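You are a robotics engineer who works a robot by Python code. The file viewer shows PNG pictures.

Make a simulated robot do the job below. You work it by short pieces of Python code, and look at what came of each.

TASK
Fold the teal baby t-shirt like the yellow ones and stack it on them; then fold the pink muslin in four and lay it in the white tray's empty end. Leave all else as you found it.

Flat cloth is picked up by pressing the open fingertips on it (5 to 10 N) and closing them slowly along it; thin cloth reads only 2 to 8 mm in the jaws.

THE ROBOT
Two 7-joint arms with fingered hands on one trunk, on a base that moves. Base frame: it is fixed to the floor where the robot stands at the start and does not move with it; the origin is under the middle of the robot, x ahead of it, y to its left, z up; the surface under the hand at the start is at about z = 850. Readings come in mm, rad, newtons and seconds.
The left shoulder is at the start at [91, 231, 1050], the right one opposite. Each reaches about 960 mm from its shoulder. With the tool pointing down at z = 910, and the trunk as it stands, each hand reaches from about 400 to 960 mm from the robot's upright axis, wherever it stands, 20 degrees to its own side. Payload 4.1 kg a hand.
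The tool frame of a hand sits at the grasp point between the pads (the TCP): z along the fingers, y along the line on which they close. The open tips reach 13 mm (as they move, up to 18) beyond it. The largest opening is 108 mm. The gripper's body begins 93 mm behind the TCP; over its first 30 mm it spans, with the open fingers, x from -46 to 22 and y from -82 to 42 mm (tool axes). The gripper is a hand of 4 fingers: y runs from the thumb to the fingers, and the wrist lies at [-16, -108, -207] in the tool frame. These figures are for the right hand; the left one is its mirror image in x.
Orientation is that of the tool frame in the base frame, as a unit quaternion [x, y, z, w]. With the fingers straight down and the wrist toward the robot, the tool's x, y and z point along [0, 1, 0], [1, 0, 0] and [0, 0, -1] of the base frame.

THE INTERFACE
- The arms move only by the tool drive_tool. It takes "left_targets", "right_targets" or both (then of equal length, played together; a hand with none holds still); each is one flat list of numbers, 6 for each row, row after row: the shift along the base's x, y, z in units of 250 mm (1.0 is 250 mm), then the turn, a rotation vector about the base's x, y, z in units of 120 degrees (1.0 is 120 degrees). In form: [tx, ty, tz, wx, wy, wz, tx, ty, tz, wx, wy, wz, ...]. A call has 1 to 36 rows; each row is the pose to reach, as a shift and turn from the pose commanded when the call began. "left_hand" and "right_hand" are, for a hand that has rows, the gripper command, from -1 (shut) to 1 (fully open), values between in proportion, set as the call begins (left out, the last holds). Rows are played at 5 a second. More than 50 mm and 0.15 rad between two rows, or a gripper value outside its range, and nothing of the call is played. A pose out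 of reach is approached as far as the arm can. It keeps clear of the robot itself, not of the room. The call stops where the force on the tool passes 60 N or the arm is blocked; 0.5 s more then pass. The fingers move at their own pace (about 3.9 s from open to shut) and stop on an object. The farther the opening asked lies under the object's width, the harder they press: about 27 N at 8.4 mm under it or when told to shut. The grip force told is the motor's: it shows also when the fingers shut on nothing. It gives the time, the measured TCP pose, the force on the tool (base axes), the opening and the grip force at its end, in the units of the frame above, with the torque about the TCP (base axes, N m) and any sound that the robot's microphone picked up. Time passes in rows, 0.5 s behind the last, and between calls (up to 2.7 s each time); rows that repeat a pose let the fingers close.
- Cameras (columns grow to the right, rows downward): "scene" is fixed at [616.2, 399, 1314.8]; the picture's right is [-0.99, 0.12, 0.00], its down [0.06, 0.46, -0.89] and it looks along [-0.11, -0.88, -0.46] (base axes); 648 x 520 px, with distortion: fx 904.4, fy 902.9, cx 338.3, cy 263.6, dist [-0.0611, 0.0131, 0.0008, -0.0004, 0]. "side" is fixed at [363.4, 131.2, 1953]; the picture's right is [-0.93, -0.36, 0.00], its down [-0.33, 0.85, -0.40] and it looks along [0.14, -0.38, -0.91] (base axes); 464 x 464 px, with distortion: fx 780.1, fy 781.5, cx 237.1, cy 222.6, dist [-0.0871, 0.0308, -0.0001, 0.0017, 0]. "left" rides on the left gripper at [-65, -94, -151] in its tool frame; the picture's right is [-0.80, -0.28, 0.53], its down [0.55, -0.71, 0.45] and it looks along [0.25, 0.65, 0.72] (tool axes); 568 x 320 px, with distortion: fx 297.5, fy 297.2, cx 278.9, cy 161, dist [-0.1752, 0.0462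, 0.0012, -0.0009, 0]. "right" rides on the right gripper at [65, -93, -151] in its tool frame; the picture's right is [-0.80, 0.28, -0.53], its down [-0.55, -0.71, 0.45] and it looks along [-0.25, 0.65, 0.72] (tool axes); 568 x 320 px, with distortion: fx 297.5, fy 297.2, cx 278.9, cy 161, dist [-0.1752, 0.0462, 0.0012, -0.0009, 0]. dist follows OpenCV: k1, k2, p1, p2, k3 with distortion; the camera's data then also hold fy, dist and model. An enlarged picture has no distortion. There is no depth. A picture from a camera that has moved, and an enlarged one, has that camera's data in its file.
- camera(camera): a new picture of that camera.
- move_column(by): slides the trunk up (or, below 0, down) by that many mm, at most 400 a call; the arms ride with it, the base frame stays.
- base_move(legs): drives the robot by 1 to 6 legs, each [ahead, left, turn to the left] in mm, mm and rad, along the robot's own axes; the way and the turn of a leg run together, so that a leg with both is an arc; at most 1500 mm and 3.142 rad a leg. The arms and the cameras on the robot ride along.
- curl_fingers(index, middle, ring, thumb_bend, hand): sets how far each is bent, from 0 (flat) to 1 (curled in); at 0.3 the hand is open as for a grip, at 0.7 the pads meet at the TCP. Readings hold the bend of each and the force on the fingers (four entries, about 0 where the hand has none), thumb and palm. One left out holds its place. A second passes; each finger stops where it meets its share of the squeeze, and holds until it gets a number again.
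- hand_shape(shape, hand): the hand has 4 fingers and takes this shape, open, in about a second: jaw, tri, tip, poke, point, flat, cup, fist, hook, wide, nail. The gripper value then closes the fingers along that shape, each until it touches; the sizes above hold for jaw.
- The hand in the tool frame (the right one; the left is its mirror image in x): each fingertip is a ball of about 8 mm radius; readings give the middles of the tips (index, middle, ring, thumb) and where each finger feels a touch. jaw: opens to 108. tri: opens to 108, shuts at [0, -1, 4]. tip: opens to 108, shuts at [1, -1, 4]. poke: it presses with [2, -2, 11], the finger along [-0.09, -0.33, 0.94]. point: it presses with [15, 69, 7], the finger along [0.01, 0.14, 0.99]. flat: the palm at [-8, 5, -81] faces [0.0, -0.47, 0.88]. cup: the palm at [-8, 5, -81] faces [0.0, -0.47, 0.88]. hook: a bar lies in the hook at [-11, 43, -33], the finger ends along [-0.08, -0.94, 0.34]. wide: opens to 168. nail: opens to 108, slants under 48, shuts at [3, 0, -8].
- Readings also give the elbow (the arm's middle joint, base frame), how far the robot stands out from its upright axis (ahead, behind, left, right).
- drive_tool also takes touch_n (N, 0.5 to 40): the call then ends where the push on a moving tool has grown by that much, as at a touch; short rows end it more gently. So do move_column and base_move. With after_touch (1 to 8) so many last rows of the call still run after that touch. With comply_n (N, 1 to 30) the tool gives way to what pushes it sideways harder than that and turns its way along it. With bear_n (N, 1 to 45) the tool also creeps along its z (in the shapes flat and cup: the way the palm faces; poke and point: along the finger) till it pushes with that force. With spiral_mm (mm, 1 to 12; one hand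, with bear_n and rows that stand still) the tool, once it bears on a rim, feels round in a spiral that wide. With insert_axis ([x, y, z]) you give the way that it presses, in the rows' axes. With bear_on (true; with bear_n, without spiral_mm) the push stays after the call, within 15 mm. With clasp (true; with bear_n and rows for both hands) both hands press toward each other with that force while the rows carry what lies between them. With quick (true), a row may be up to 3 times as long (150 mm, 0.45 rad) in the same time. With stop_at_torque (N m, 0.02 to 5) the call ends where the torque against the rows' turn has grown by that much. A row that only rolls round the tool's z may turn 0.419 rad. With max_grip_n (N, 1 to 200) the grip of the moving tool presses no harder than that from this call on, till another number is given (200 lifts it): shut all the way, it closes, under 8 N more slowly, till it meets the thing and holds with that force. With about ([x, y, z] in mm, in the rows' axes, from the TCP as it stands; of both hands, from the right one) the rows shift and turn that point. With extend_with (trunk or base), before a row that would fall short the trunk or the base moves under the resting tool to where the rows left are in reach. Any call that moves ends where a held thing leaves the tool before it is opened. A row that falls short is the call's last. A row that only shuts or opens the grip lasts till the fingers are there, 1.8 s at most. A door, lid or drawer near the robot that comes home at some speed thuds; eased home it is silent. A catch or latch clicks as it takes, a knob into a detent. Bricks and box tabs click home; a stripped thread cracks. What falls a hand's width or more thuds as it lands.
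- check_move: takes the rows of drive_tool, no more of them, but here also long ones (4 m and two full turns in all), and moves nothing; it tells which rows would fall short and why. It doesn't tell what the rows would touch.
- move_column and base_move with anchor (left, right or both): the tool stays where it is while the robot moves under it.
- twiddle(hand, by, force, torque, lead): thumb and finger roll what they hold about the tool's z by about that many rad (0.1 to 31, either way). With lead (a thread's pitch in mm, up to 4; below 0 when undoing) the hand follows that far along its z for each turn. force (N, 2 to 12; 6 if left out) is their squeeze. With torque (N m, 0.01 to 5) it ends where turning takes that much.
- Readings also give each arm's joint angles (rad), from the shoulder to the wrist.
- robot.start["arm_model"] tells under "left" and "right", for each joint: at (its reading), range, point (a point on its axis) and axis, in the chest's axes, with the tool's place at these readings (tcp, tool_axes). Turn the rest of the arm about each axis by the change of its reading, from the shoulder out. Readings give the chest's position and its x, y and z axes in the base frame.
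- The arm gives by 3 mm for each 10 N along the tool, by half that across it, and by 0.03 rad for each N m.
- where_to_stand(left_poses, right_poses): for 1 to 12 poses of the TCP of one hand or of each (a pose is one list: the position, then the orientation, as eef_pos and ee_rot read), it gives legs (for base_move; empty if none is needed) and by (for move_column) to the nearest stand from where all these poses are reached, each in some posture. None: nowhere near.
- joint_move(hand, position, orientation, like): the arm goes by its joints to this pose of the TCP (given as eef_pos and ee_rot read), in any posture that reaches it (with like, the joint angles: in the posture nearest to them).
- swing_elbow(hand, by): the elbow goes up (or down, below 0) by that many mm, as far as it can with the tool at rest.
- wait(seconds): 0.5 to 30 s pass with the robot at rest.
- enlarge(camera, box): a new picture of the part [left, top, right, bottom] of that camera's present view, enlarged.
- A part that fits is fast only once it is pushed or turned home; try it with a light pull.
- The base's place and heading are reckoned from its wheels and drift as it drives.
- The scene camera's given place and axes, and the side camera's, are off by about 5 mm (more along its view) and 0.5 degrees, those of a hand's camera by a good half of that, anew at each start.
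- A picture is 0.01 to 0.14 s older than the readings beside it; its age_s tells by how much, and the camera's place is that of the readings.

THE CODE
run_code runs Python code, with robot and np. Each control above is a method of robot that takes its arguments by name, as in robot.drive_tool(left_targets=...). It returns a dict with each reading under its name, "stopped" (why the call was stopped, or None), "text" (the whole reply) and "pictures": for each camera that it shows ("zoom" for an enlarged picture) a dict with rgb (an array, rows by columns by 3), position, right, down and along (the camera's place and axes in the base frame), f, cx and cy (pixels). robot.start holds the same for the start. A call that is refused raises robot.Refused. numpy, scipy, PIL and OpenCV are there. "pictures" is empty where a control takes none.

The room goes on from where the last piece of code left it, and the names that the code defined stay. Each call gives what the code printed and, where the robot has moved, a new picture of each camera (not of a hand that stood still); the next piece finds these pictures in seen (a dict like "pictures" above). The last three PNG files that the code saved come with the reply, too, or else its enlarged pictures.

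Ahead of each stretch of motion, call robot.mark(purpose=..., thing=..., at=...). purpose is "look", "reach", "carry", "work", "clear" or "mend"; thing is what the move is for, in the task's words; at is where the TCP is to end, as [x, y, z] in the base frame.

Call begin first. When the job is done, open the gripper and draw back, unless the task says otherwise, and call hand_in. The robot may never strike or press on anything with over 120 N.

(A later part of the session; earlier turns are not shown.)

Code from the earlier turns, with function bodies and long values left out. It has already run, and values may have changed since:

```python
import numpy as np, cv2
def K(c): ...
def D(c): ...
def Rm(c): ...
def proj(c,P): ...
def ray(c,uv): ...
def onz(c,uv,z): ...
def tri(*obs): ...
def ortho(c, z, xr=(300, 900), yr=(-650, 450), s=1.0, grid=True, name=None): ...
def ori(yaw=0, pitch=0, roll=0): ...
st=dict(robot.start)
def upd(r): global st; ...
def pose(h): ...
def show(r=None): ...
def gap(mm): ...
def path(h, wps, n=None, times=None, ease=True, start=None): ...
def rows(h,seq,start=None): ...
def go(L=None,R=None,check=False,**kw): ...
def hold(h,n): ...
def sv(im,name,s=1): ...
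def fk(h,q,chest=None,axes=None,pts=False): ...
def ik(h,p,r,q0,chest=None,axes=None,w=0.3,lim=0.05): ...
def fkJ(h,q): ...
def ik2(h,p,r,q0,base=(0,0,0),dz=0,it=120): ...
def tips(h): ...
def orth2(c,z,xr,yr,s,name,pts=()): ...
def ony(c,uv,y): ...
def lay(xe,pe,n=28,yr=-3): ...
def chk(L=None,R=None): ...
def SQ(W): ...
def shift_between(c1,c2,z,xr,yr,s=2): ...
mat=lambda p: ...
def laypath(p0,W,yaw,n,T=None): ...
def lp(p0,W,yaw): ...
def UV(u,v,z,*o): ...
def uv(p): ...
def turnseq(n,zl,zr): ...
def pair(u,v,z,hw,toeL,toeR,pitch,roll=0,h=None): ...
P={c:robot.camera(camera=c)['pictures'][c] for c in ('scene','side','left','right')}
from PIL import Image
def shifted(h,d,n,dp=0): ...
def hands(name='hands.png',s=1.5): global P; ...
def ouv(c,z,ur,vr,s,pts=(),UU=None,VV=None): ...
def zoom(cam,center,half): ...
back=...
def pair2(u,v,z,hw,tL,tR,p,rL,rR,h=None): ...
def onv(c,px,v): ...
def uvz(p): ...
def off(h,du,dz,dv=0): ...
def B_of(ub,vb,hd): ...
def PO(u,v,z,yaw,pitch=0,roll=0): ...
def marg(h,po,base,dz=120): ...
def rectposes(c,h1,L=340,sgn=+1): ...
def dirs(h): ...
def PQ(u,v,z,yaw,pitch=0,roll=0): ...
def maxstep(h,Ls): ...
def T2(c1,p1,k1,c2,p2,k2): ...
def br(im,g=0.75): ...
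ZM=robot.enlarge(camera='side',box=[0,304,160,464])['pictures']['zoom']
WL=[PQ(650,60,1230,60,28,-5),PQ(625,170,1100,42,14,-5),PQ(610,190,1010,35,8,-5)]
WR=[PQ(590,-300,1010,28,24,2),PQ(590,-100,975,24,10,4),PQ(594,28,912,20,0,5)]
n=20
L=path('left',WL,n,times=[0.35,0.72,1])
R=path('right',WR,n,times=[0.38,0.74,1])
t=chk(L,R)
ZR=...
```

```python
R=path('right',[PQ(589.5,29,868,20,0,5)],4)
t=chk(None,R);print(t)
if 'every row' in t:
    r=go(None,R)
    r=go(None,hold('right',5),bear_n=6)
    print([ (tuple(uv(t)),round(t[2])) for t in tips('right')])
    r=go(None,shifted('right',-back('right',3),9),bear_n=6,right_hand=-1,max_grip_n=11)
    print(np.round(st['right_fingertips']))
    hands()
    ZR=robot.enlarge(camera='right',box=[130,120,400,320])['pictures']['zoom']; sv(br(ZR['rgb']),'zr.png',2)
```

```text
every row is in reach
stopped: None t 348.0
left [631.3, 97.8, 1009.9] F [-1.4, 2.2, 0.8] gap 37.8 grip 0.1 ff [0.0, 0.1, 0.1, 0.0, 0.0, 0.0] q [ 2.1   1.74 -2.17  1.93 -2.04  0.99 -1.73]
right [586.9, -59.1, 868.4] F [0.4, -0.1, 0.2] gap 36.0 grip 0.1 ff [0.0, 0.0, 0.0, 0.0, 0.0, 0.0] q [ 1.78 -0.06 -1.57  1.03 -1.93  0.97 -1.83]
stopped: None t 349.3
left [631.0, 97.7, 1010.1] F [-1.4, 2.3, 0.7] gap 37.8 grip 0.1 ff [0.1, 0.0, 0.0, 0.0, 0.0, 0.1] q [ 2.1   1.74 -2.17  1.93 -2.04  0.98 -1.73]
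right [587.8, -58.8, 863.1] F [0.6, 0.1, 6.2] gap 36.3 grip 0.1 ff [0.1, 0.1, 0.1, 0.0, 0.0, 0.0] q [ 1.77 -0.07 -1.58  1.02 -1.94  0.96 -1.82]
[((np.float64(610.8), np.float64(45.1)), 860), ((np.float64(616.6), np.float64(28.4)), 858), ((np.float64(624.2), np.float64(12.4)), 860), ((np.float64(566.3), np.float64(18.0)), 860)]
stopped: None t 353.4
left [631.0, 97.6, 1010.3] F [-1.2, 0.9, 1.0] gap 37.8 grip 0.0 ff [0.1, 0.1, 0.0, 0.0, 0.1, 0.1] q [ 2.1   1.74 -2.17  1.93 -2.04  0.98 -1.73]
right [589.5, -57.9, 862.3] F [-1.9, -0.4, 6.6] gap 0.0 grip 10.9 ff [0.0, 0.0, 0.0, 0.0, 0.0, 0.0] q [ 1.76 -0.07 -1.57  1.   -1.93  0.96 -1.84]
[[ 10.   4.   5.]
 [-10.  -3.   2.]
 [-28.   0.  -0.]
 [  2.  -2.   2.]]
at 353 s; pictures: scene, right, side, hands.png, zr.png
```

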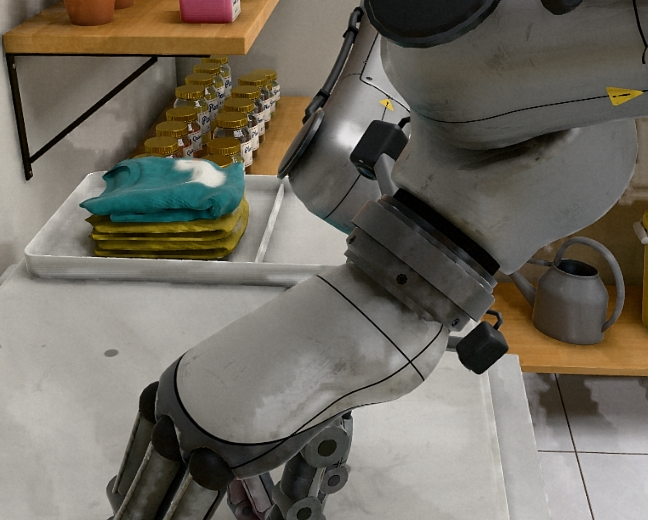

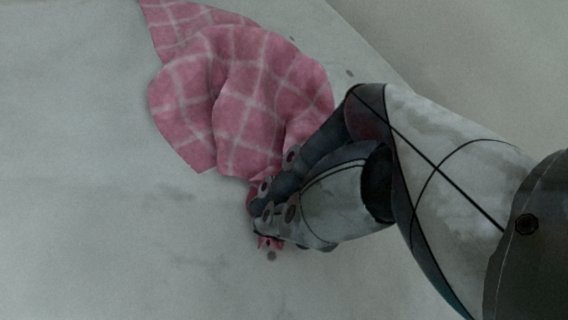

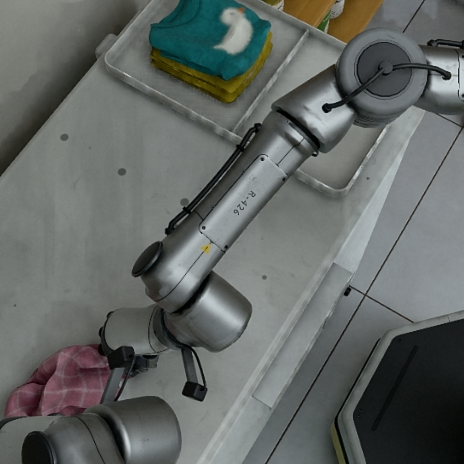

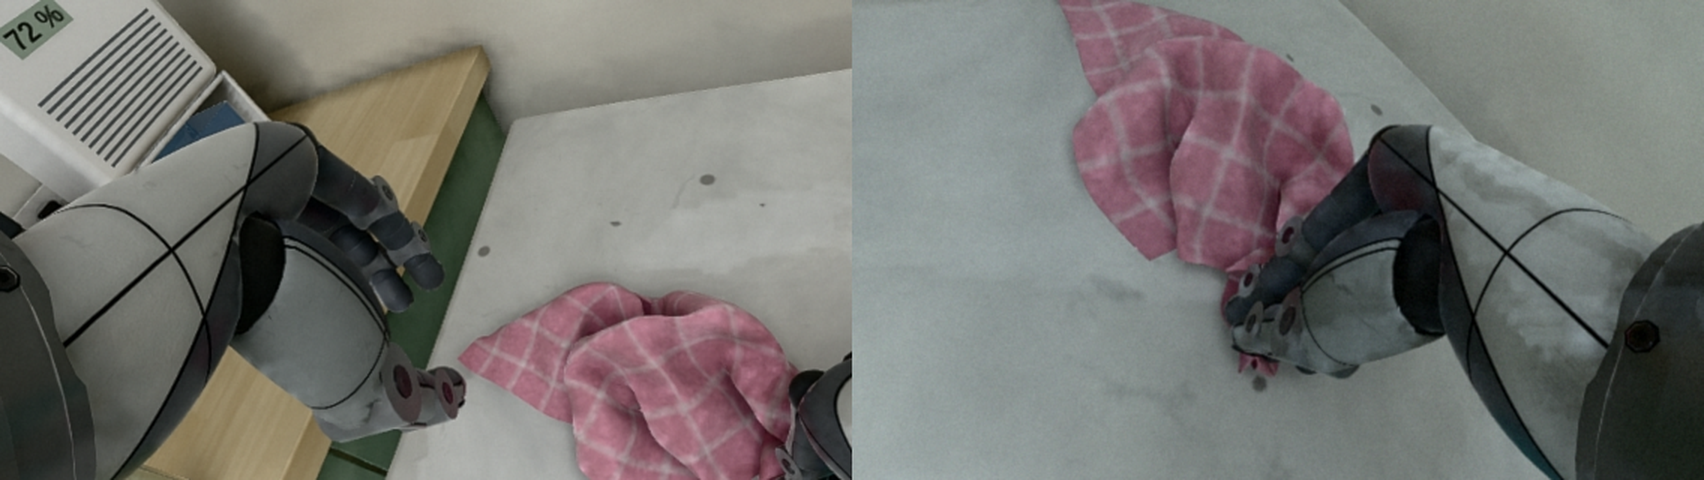

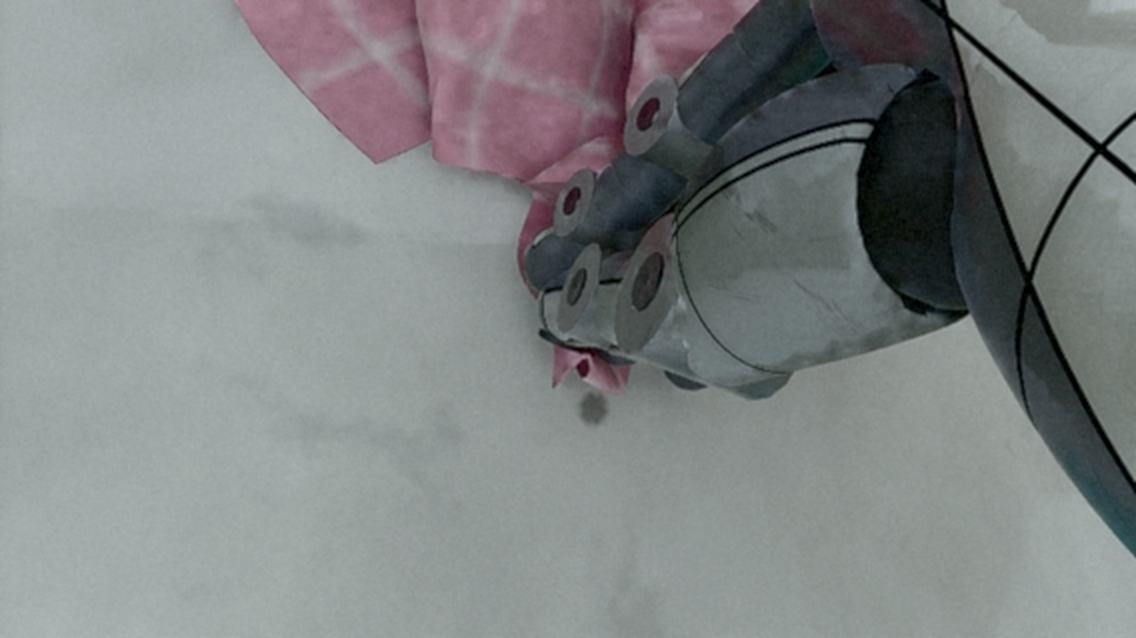

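```python
print([k_ for k_ in st if k_.startswith('right')])
print({k_:st[k_] for k_ in st if ('bend' in k_ or 'touch' in k_)})
print(r['text'][:2500])
```

```text
['right_eef_pos', 'right_ee_rot', 'right_wrist_force', 'right_torque', 'right_finger_gap', 'right_gripper_force', 'right_shape', 'right_bend', 'right_finger forces', 'right_fingertips', 'right_joint angles', 'right_elbow', "right joints allow a turn about the tool's z of", 'right_mean force', 'right_touch', 'right hand out of reach, approached as far as the arm can']
{'left_bend': [0.56, 0.57, 0.56, 0.55], 'right_bend': [0.68, 0.73, 0.72, 0.7], 'right_touch': [None, [-13.2, 25.7, 12.8], None, None], 'left_touch': [None, [13.8, 26.4, 12.6], None, None]}
time_s: 353.4
left_eef_pos: [631.0, 97.6, 1010.3]
left_ee_rot: [0.525, 0.847, 0.036, 0.073]
left_wrist_force: [-1.2, 0.9, 1.0]
left_mean force: [-1.38, 1.18, 0.68]
left_torque: [-0.07, 0.11, -0.16]
left_finger_gap: 37.8
left_gripper_force: 0.0
left_shape: jaw
left_bend: [0.56, 0.57, 0.56, 0.55]
left_finger forces: [0.1, 0.1, 0.0, 0.0, 0.1, 0.1]
left_fingertips: [[-8.7, 24.7, 4.3], [9.5, 25.0, 4.3], [28.4, 26.5, 1.5], [2.7, -26.6, 2.5]]
left_joint angles: [2.103, 1.738, -2.173, 1.932, -2.039, 0.984, -1.731]
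left_elbow: [240.0, 254.0, 1310.0]
right_eef_pos: [589.5, -57.9, 862.3]
right_ee_rot: [0.631, 0.775, 0.026, -0.034]
right_wrist_force: [-1.9, -0.4, 6.6]
right_mean force: [-1.96, -0.4, 6.02]
right_torque: [0.08, -0.22, -0.08]
right_finger_gap: 0.0
right_gripper_force: 10.9
right_shape: jaw
right_bend: [0.68, 0.73, 0.72, 0.7]
right_finger forces: [0.0, 0.0, 0.0, 0.0, 0.0, 0.0]
right_fingertips: [[9.6, 4.0, 4.9], [-10.4, -2.8, 2.2], [-27.7, 0.3, -0.5], [2.0, -2.4, 2.3]]
right_joint angles: [1.765, -0.072, -1.574, 1.005, -1.934, 0.958, -1.84]
right_elbow: [398.0, -414.0, 1183.0]
right joints allow a turn about the tool's z of: [0.0, -0.698]
trunk travel left (down, up): [-651.0, 289.0]
robot x, y, heading: [-14.6, -293.9, -0.161]
stands out: [620.0, 290.0, 660.0, 320.0]
chest position: [-14.1, -290.6, 1144.8]
chest axes: [[0.9862, -0.1653, -0.0031], [0.1653, 0.9862, -0.0026], [0.0035, 0.0021, 1.0]]
at 353 s; pictures: none, as the robot has not moved
```

```python
robot.mark(purpose='work',thing='pink muslin (draw the corner out)',at=[float(x) for x in np.round(UV(590,-110,925))])
R=path('right',[PQ(588,22,890,20,2,5),PQ(585,-35,918,18,6,5),PQ(585,-110,925,15,10,5)],10)
t=chk(None,R);print(t)
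if 'every row' in t:
    r=go(None,R)
    print(np.round(st['right_fingertips']),st['right_bend'])
    hands()
    ZR=robot.enlarge(camera='right',box=[130,120,400,320])['pictures']['zoom']; sv(br(ZR['rgb']),'zr.png',2)
    Image.fromarray(ouv(P['right'],856,(500,780),(-130,290),2.5)).save('o.png')
```

```text
every row is in reach
stopped: None t 355.9
left [631.2, 97.6, 1010.0] F [-0.7, -0.2, 0.8] gap 37.8 grip 0.0 ff [0.0, 0.1, 0.0, 0.0, 0.0, 0.0] q [ 2.1   1.74 -2.17  1.93 -2.04  0.98 -1.73]
right [562.4, -195.7, 922.5] F [-0.8, 0.6, -1.8] gap 0.0 grip 2.8 ff [0.0, 0.1, 0.0, 0.1, 0.0, 0.0] q [ 1.89  0.31 -1.64  1.67 -2.2   1.09 -1.33]
[[  8.   2.   4.]
 [-10.   3.   4.]
 [-27.   4.   0.]
 [  1.  -7.   2.]] [0.69, 0.71, 0.71, 0.7]
at 357 s; pictures: scene, right, side, hands.png, zr.png, o.png
```

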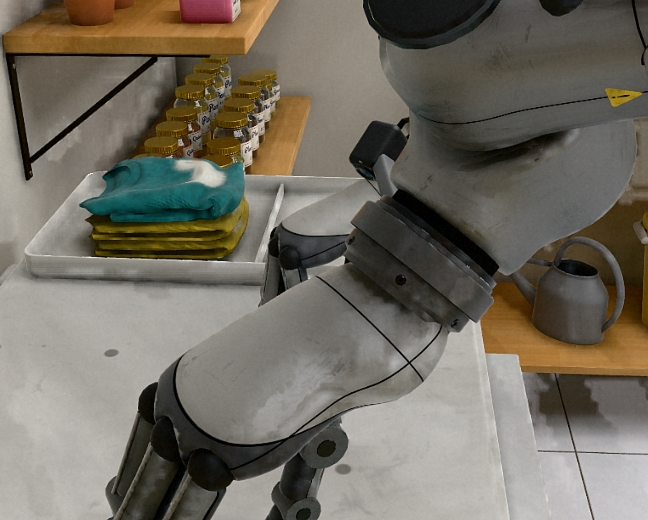

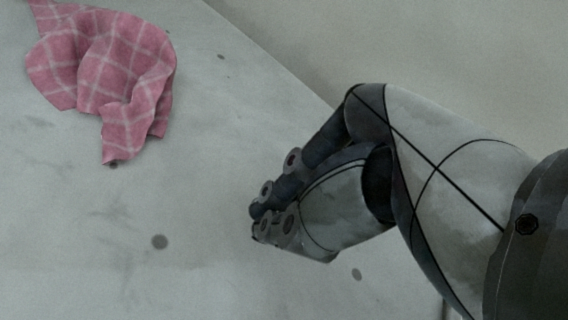

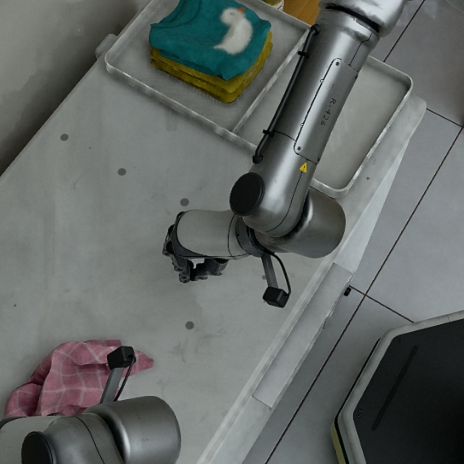

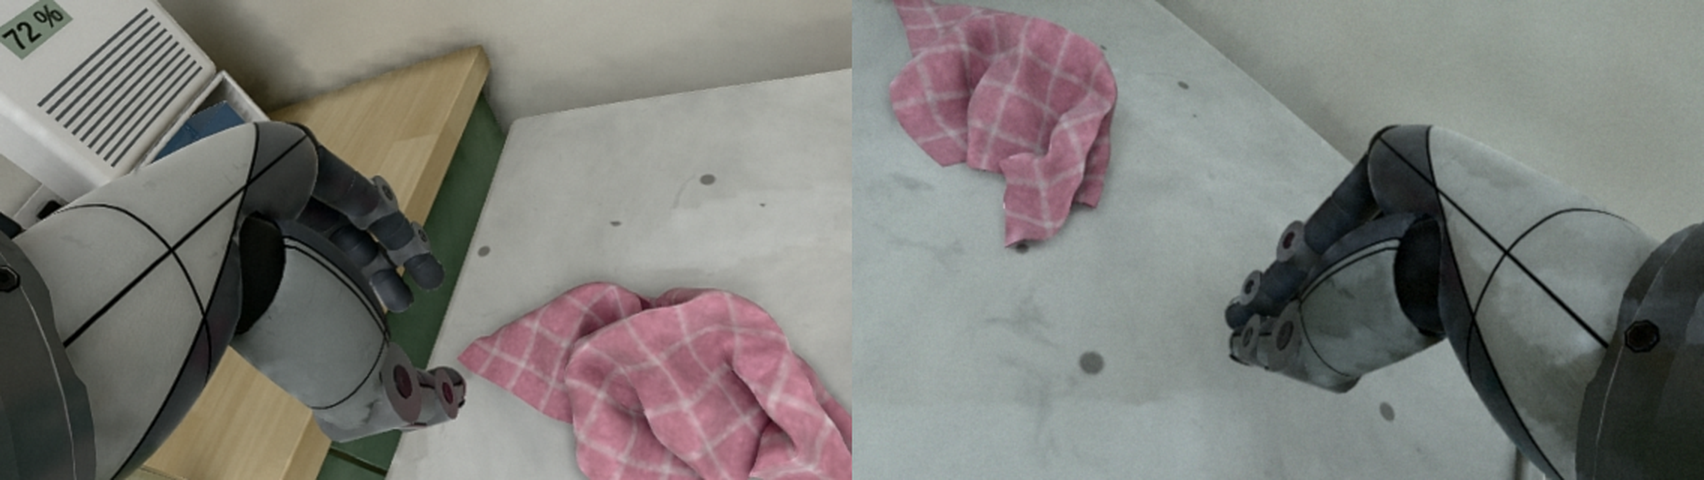

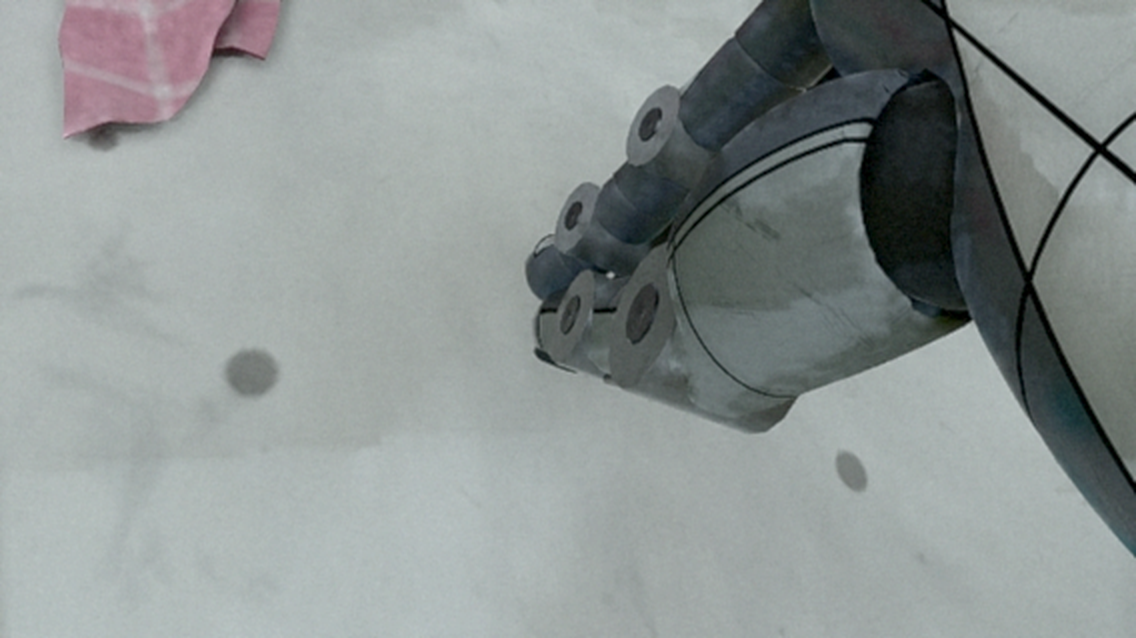

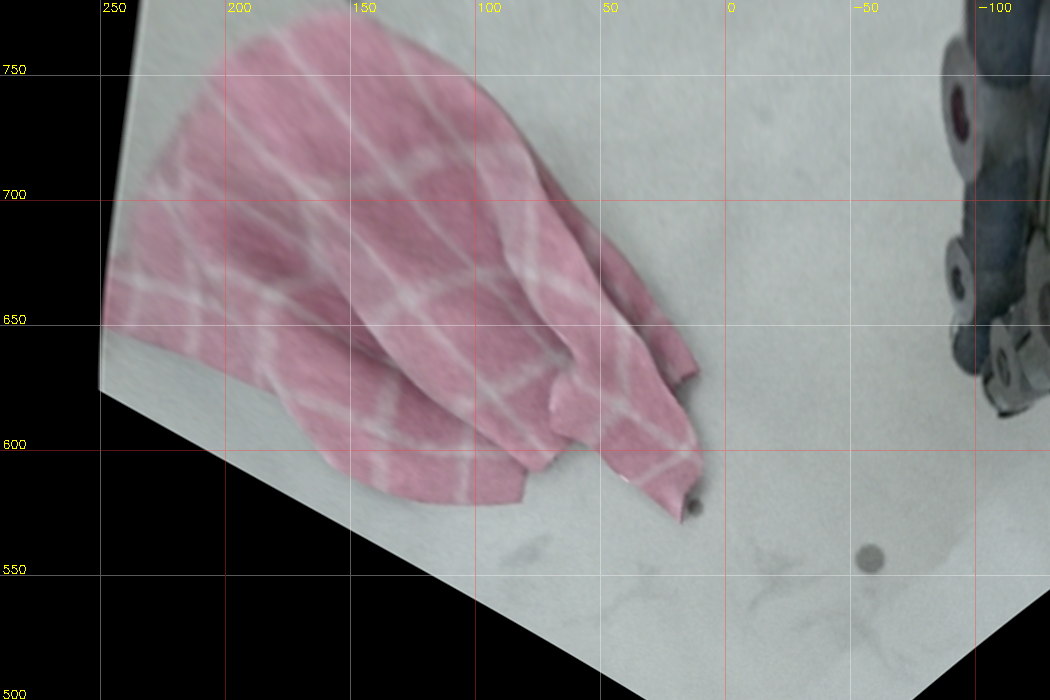

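```python
ZR=robot.enlarge(camera='right',box=[20,40,200,180])['pictures']['zoom']; sv(br(ZR['rgb']),'zr.png',2)
ZM=robot.enlarge(camera='side',box=[40,310,170,440])['pictures']['zoom']; sv(br(ZM['rgb']),'zm_now.png',1.6)
a=ouv(ZR,856,(550,700),(-10,150),4);b=ouv(ZM,856,(550,700),(-10,150),4)
Image.fromarray(np.hstack([a,b])).save('o.png')
```

```text
at 357 s; pictures: zr.png, zm_now.png, o.png
```

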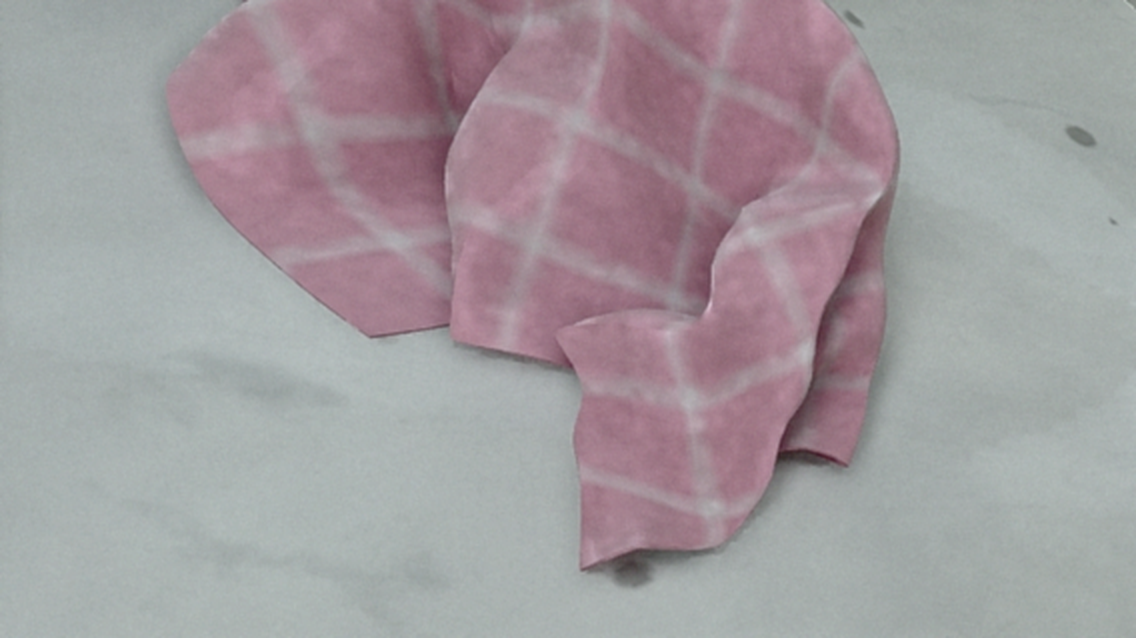

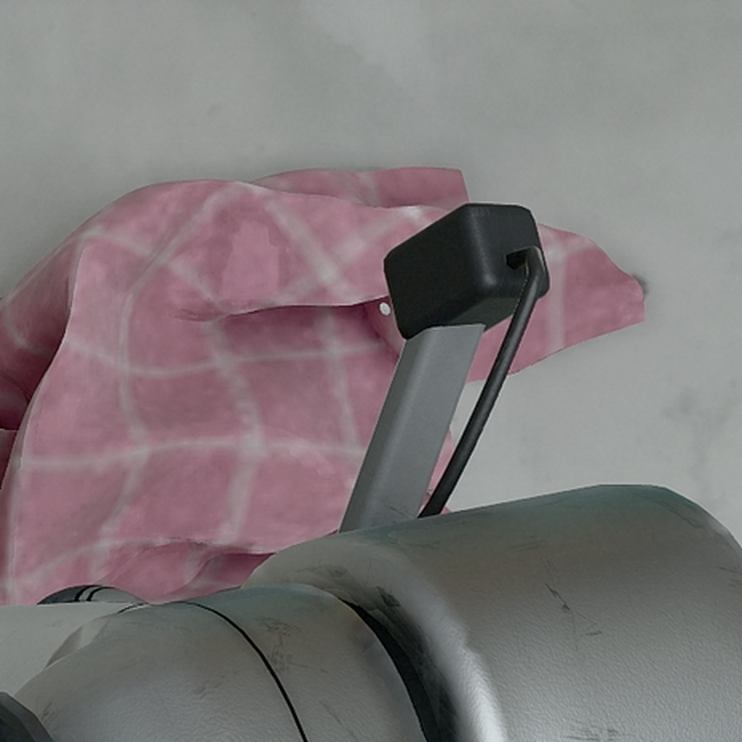

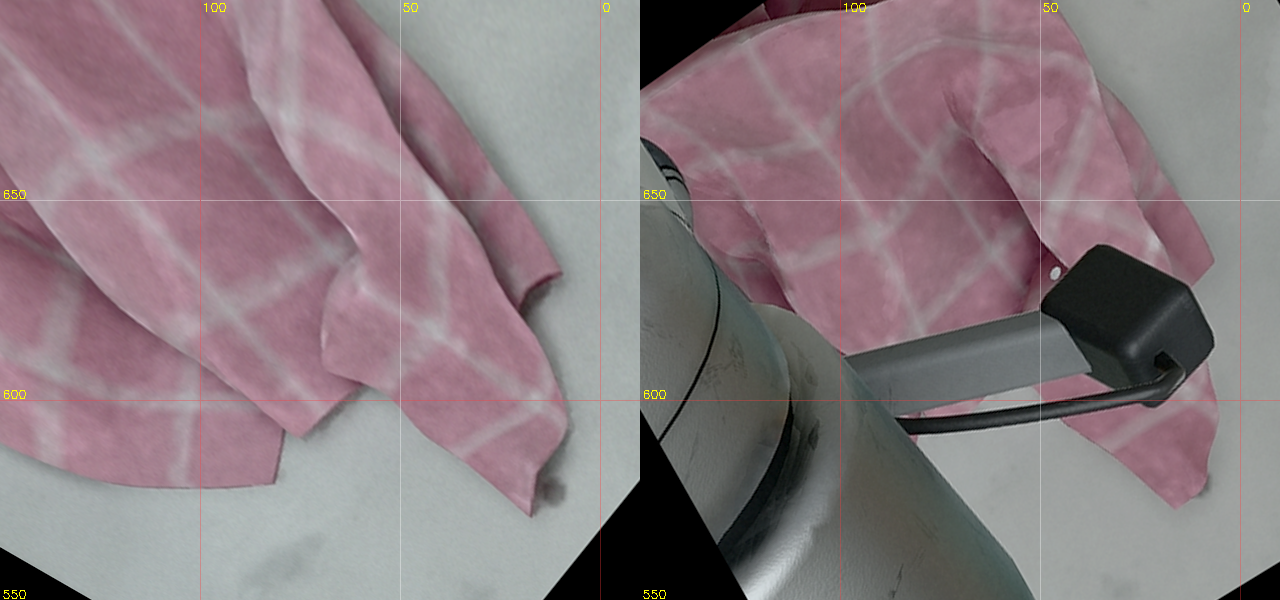

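```python
robot.mark(purpose='mend',thing='pink muslin (pinch the corner anew)',at=[float(x) for x in np.round(UV(603,30,864))])
R=path('right',[PQ(596,-20,925,18,6,3),PQ(603,29,900,20,4,2),PQ(603.5,30.5,869,20,4,2)],11)
t=chk(None,R);print(t)
if 'every row' in t:
    r=go(None,R,right_hand=gap(33))
    r=go(None,hold('right',5),bear_n=7.5)
    print([ (tuple(uv(t)),round(t[2],1)) for t in tips('right')])
    hands()
    ZR=robot.enlarge(camera='right',box=[130,120,400,320])['pictures']['zoom']; sv(br(ZR['rgb']),'zr.png',2)
```

```text
every row is in reach
stopped: None t 359.8
left [631.0, 98.0, 1009.9] F [-0.4, 0.4, 0.4] gap 37.8 grip 0.0 ff [0.0, 0.1, 0.1, 0.1, 0.0, 0.1] q [ 2.1   1.74 -2.17  1.94 -2.04  0.98 -1.73]
right [600.8, -58.7, 869.1] F [-0.3, -1.1, 0.7] gap 33.6 grip 0.1 ff [0.0, 0.0, 0.0, 0.0, 0.0, 0.1] q [ 1.76 -0.09 -1.55  1.01 -2.05  1.01 -1.81]
stopped: None t 361.1
left [630.7, 97.5, 1010.4] F [-0.3, 0.4, 0.7] gap 37.8 grip 0.1 ff [0.1, 0.0, 0.0, 0.0, 0.0, 0.0] q [ 2.1   1.74 -2.17  1.93 -2.04  0.98 -1.73]
right [601.3, -58.9, 864.5] F [-2.9, -3.2, 8.5] gap 33.0 grip 0.1 ff [0.0, 0.0, 0.0, 0.1, 0.1, 0.0] q [ 1.76 -0.09 -1.55  1.   -2.05  1.   -1.82]
[((np.float64(623.1), np.float64(47.8)), np.float64(862.6)), ((np.float64(629.9), np.float64(29.2)), np.float64(861.7)), ((np.float64(635.2), np.float64(13.8)), np.float64(865.0)), ((np.float64(580.7), np.float64(19.8)), np.float64(859.9))]
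at 361 s; pictures: scene, right, side, hands.png, zr.png
```

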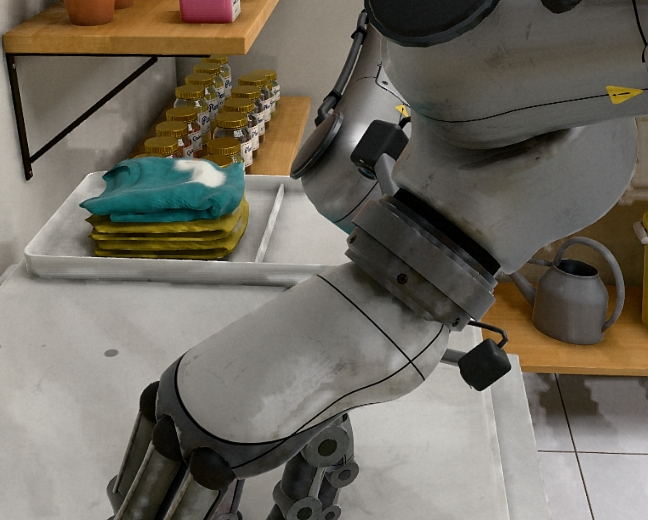

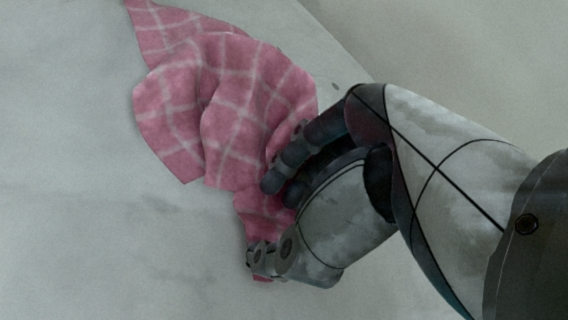

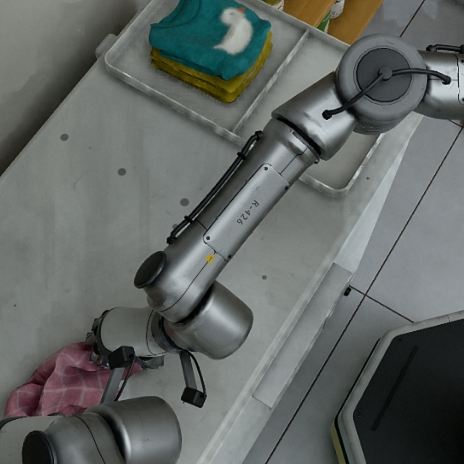

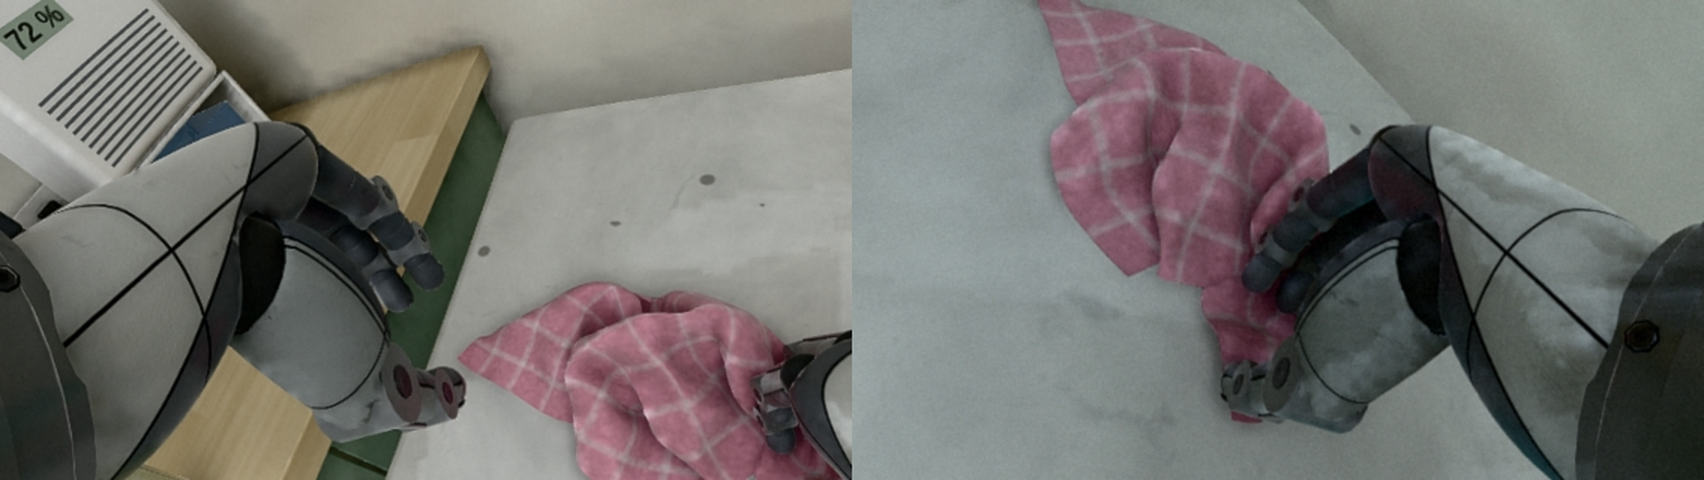

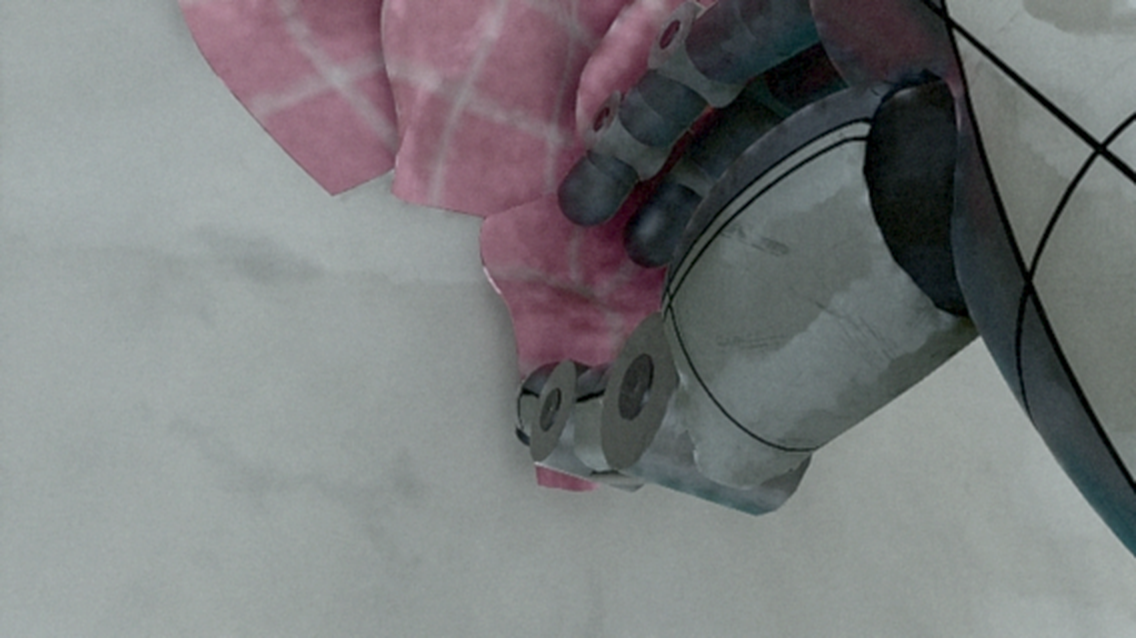

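```python
r=go(None,shifted('right',-back('right',10),9),bear_n=7.5,right_hand=-1,max_grip_n=14)
print(np.round(st['right_fingertips']),st['right_bend'])
ZR=robot.enlarge(camera='right',box=[130,120,400,320])['pictures']['zoom']; sv(br(ZR['rgb']),'zr0.png',1.5)
R=path('right',[off('right',0,14,-2),off('right',-3,32,-12)],4)
r=go(None,R)
print(np.round(st['right_fingertips']),st['right_bend'])
hands()
ZR=robot.enlarge(camera='right',box=[130,120,400,320])['pictures']['zoom']; sv(br(ZR['rgb']),'zr.png',2)
```

```text
stopped: None t 363.4
left [630.8, 97.5, 1010.3] F [-0.5, 0.5, 0.6] gap 37.8 grip 0.1 ff [0.1, 0.0, 0.0, 0.0, 0.0, 0.0] q [ 2.1   1.74 -2.17  1.93 -2.04  0.98 -1.73]
right [611.2, -56.9, 864.1] F [-1.9, -2.8, 7.2] gap 0.0 grip 13.8 ff [0.1, 0.0, 0.1, 0.0, 0.1, 0.1] q [ 1.75 -0.11 -1.55  0.95 -2.04  0.99 -1.86]
[[ 13.   0.   4.]
 [ -9.   2.   4.]
 [-26.   2.   1.]
 [  1.  -9.   4.]] [0.7, 0.71, 0.71, 0.7]
stopped: None t 365.0
left [631.3, 97.8, 1010.1] F [-0.6, 1.5, 0.5] gap 37.8 grip 0.1 ff [0.1, 0.0, 0.0, 0.0, 0.0, 0.1] q [ 2.1   1.74 -2.17  1.93 -2.04  0.98 -1.73]
right [607.0, -68.0, 893.3] F [0.4, 1.1, -2.1] gap 0.0 grip 14.2 ff [0.0, 0.0, 0.1, 0.0, 0.1, 0.0] q [ 1.79 -0.04 -1.53  1.04 -2.02  1.02 -1.83]
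[[  8.   5.   6.]
 [ -9.   3.   5.]
 [-26.   2.   1.]
 [  1.  -9.   5.]] [0.69, 0.71, 0.71, 0.7]
at 365 s; pictures: scene, right, side, zr0.png, hands.png, zr.png
```

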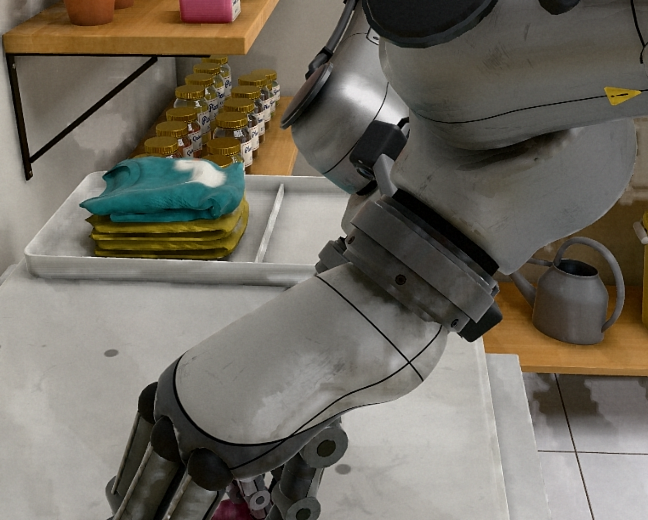

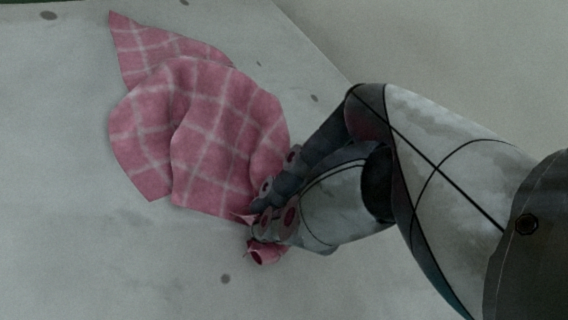

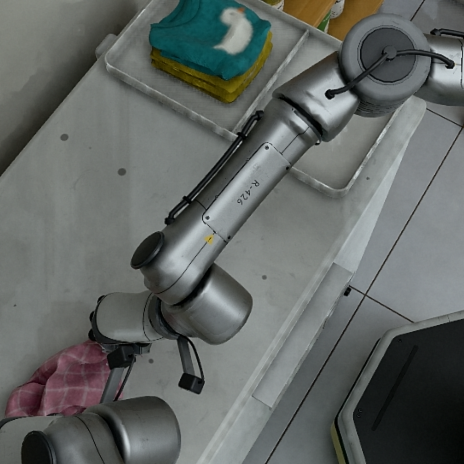

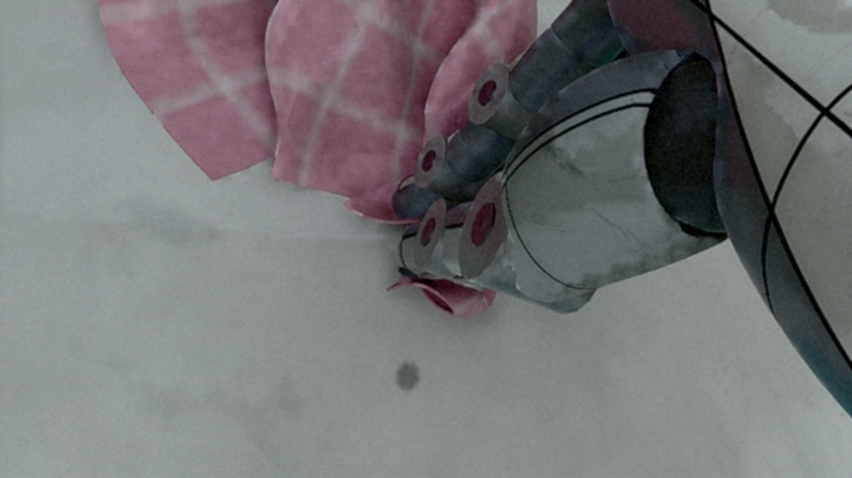

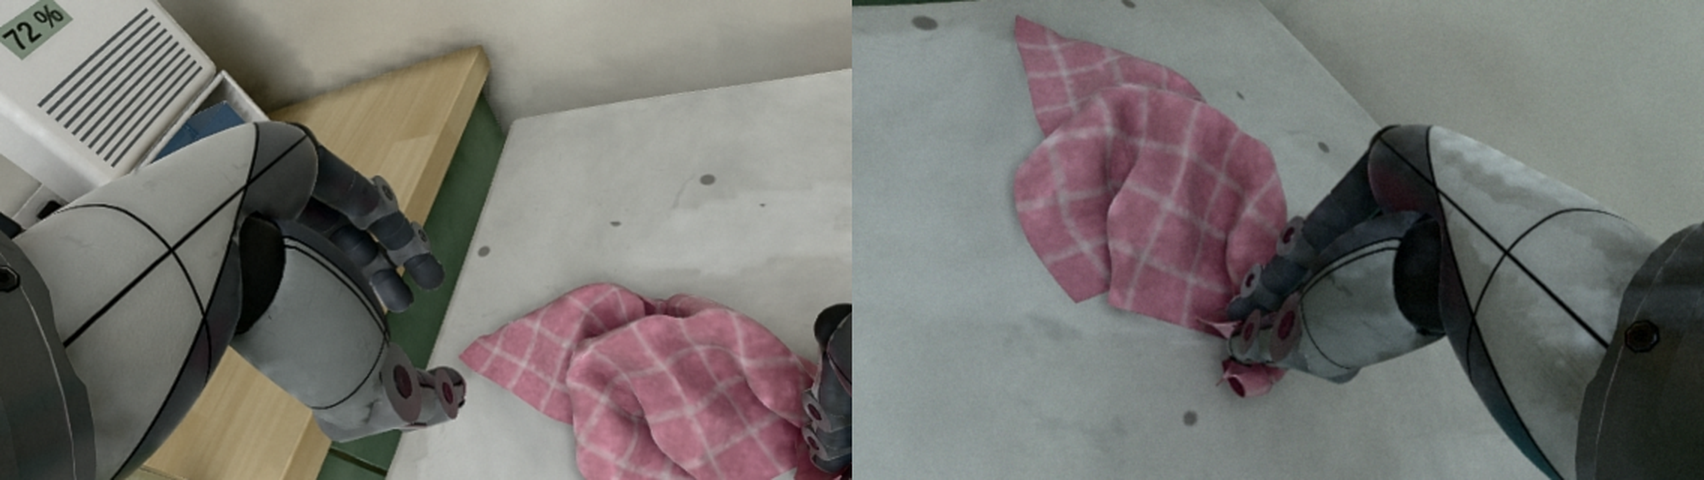

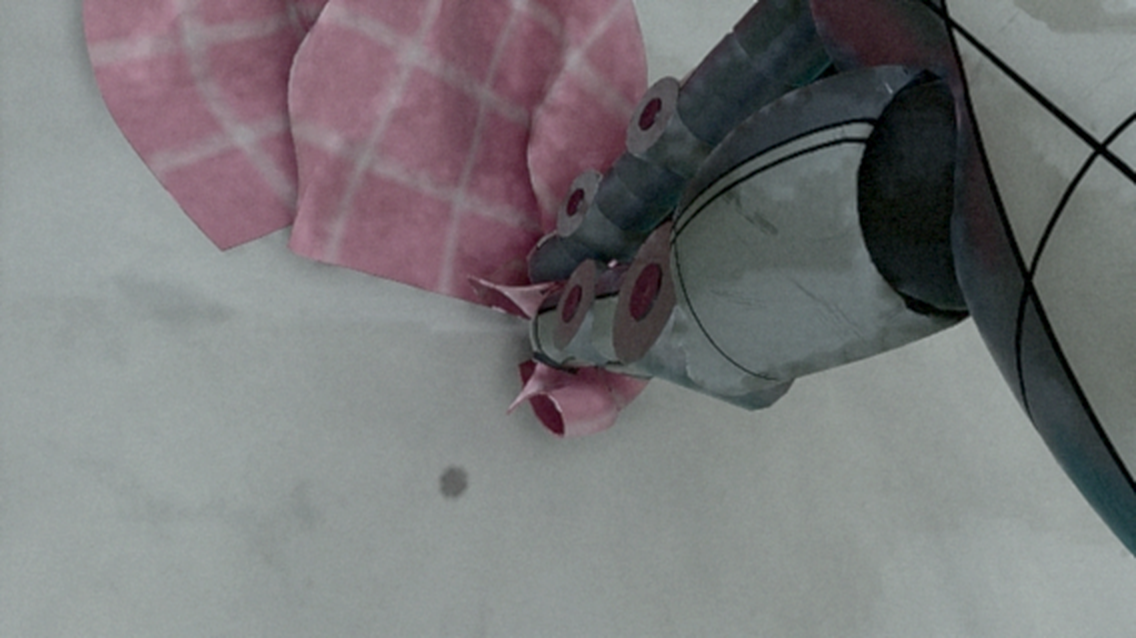

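```python
robot.mark(purpose='work',thing='pink muslin (draw the corner out)',at=[float(x) for x in np.round(UV(600,-115,925))])
R=path('right',[PQ(606,-40,918,18,7,4),PQ(600,-115,925,15,10,5)],9)
t=chk(None,R);print(t)
if 'every row' in t:
    r=go(None,R)
    print(np.round(st['right_fingertips']),st['right_bend'])
    hands()
    ZR=robot.enlarge(camera='right',box=[0,0,330,280])['pictures']['zoom']; sv(br(ZR['rgb']),'zr.png',2)
    a=ouv(P['right'],856,(500,780),(-130,250),2); b=ouv(P['side'],856,(500,780),(-130,250),2)
    Image.fromarray(np.hstack([a,b])).save('o.png')
```

```text
every row is in reach
stopped: None t 367.3
left [631.3, 97.8, 1009.9] F [-0.6, 1.4, 0.8] gap 37.8 grip 0.1 ff [0.0, 0.0, 0.1, 0.0, 0.0, 0.0] q [ 2.1   1.74 -2.17  1.93 -2.04  0.98 -1.73]
right [575.9, -203.0, 924.8] F [0.1, 0.1, -0.4] gap 0.0 grip 14.0 ff [0.0, 0.0, 0.0, 0.1, 0.1, 0.0] q [ 1.83  0.33 -1.59  1.65 -2.22  1.1  -1.42]
[[  9.   4.   5.]
 [ -9.   3.   5.]
 [-26.   2.   1.]
 [  1.  -9.   5.]] [0.69, 0.71, 0.71, 0.7]
at 367 s; pictures: scene, right, side, hands.png, zr.png, o.png
```

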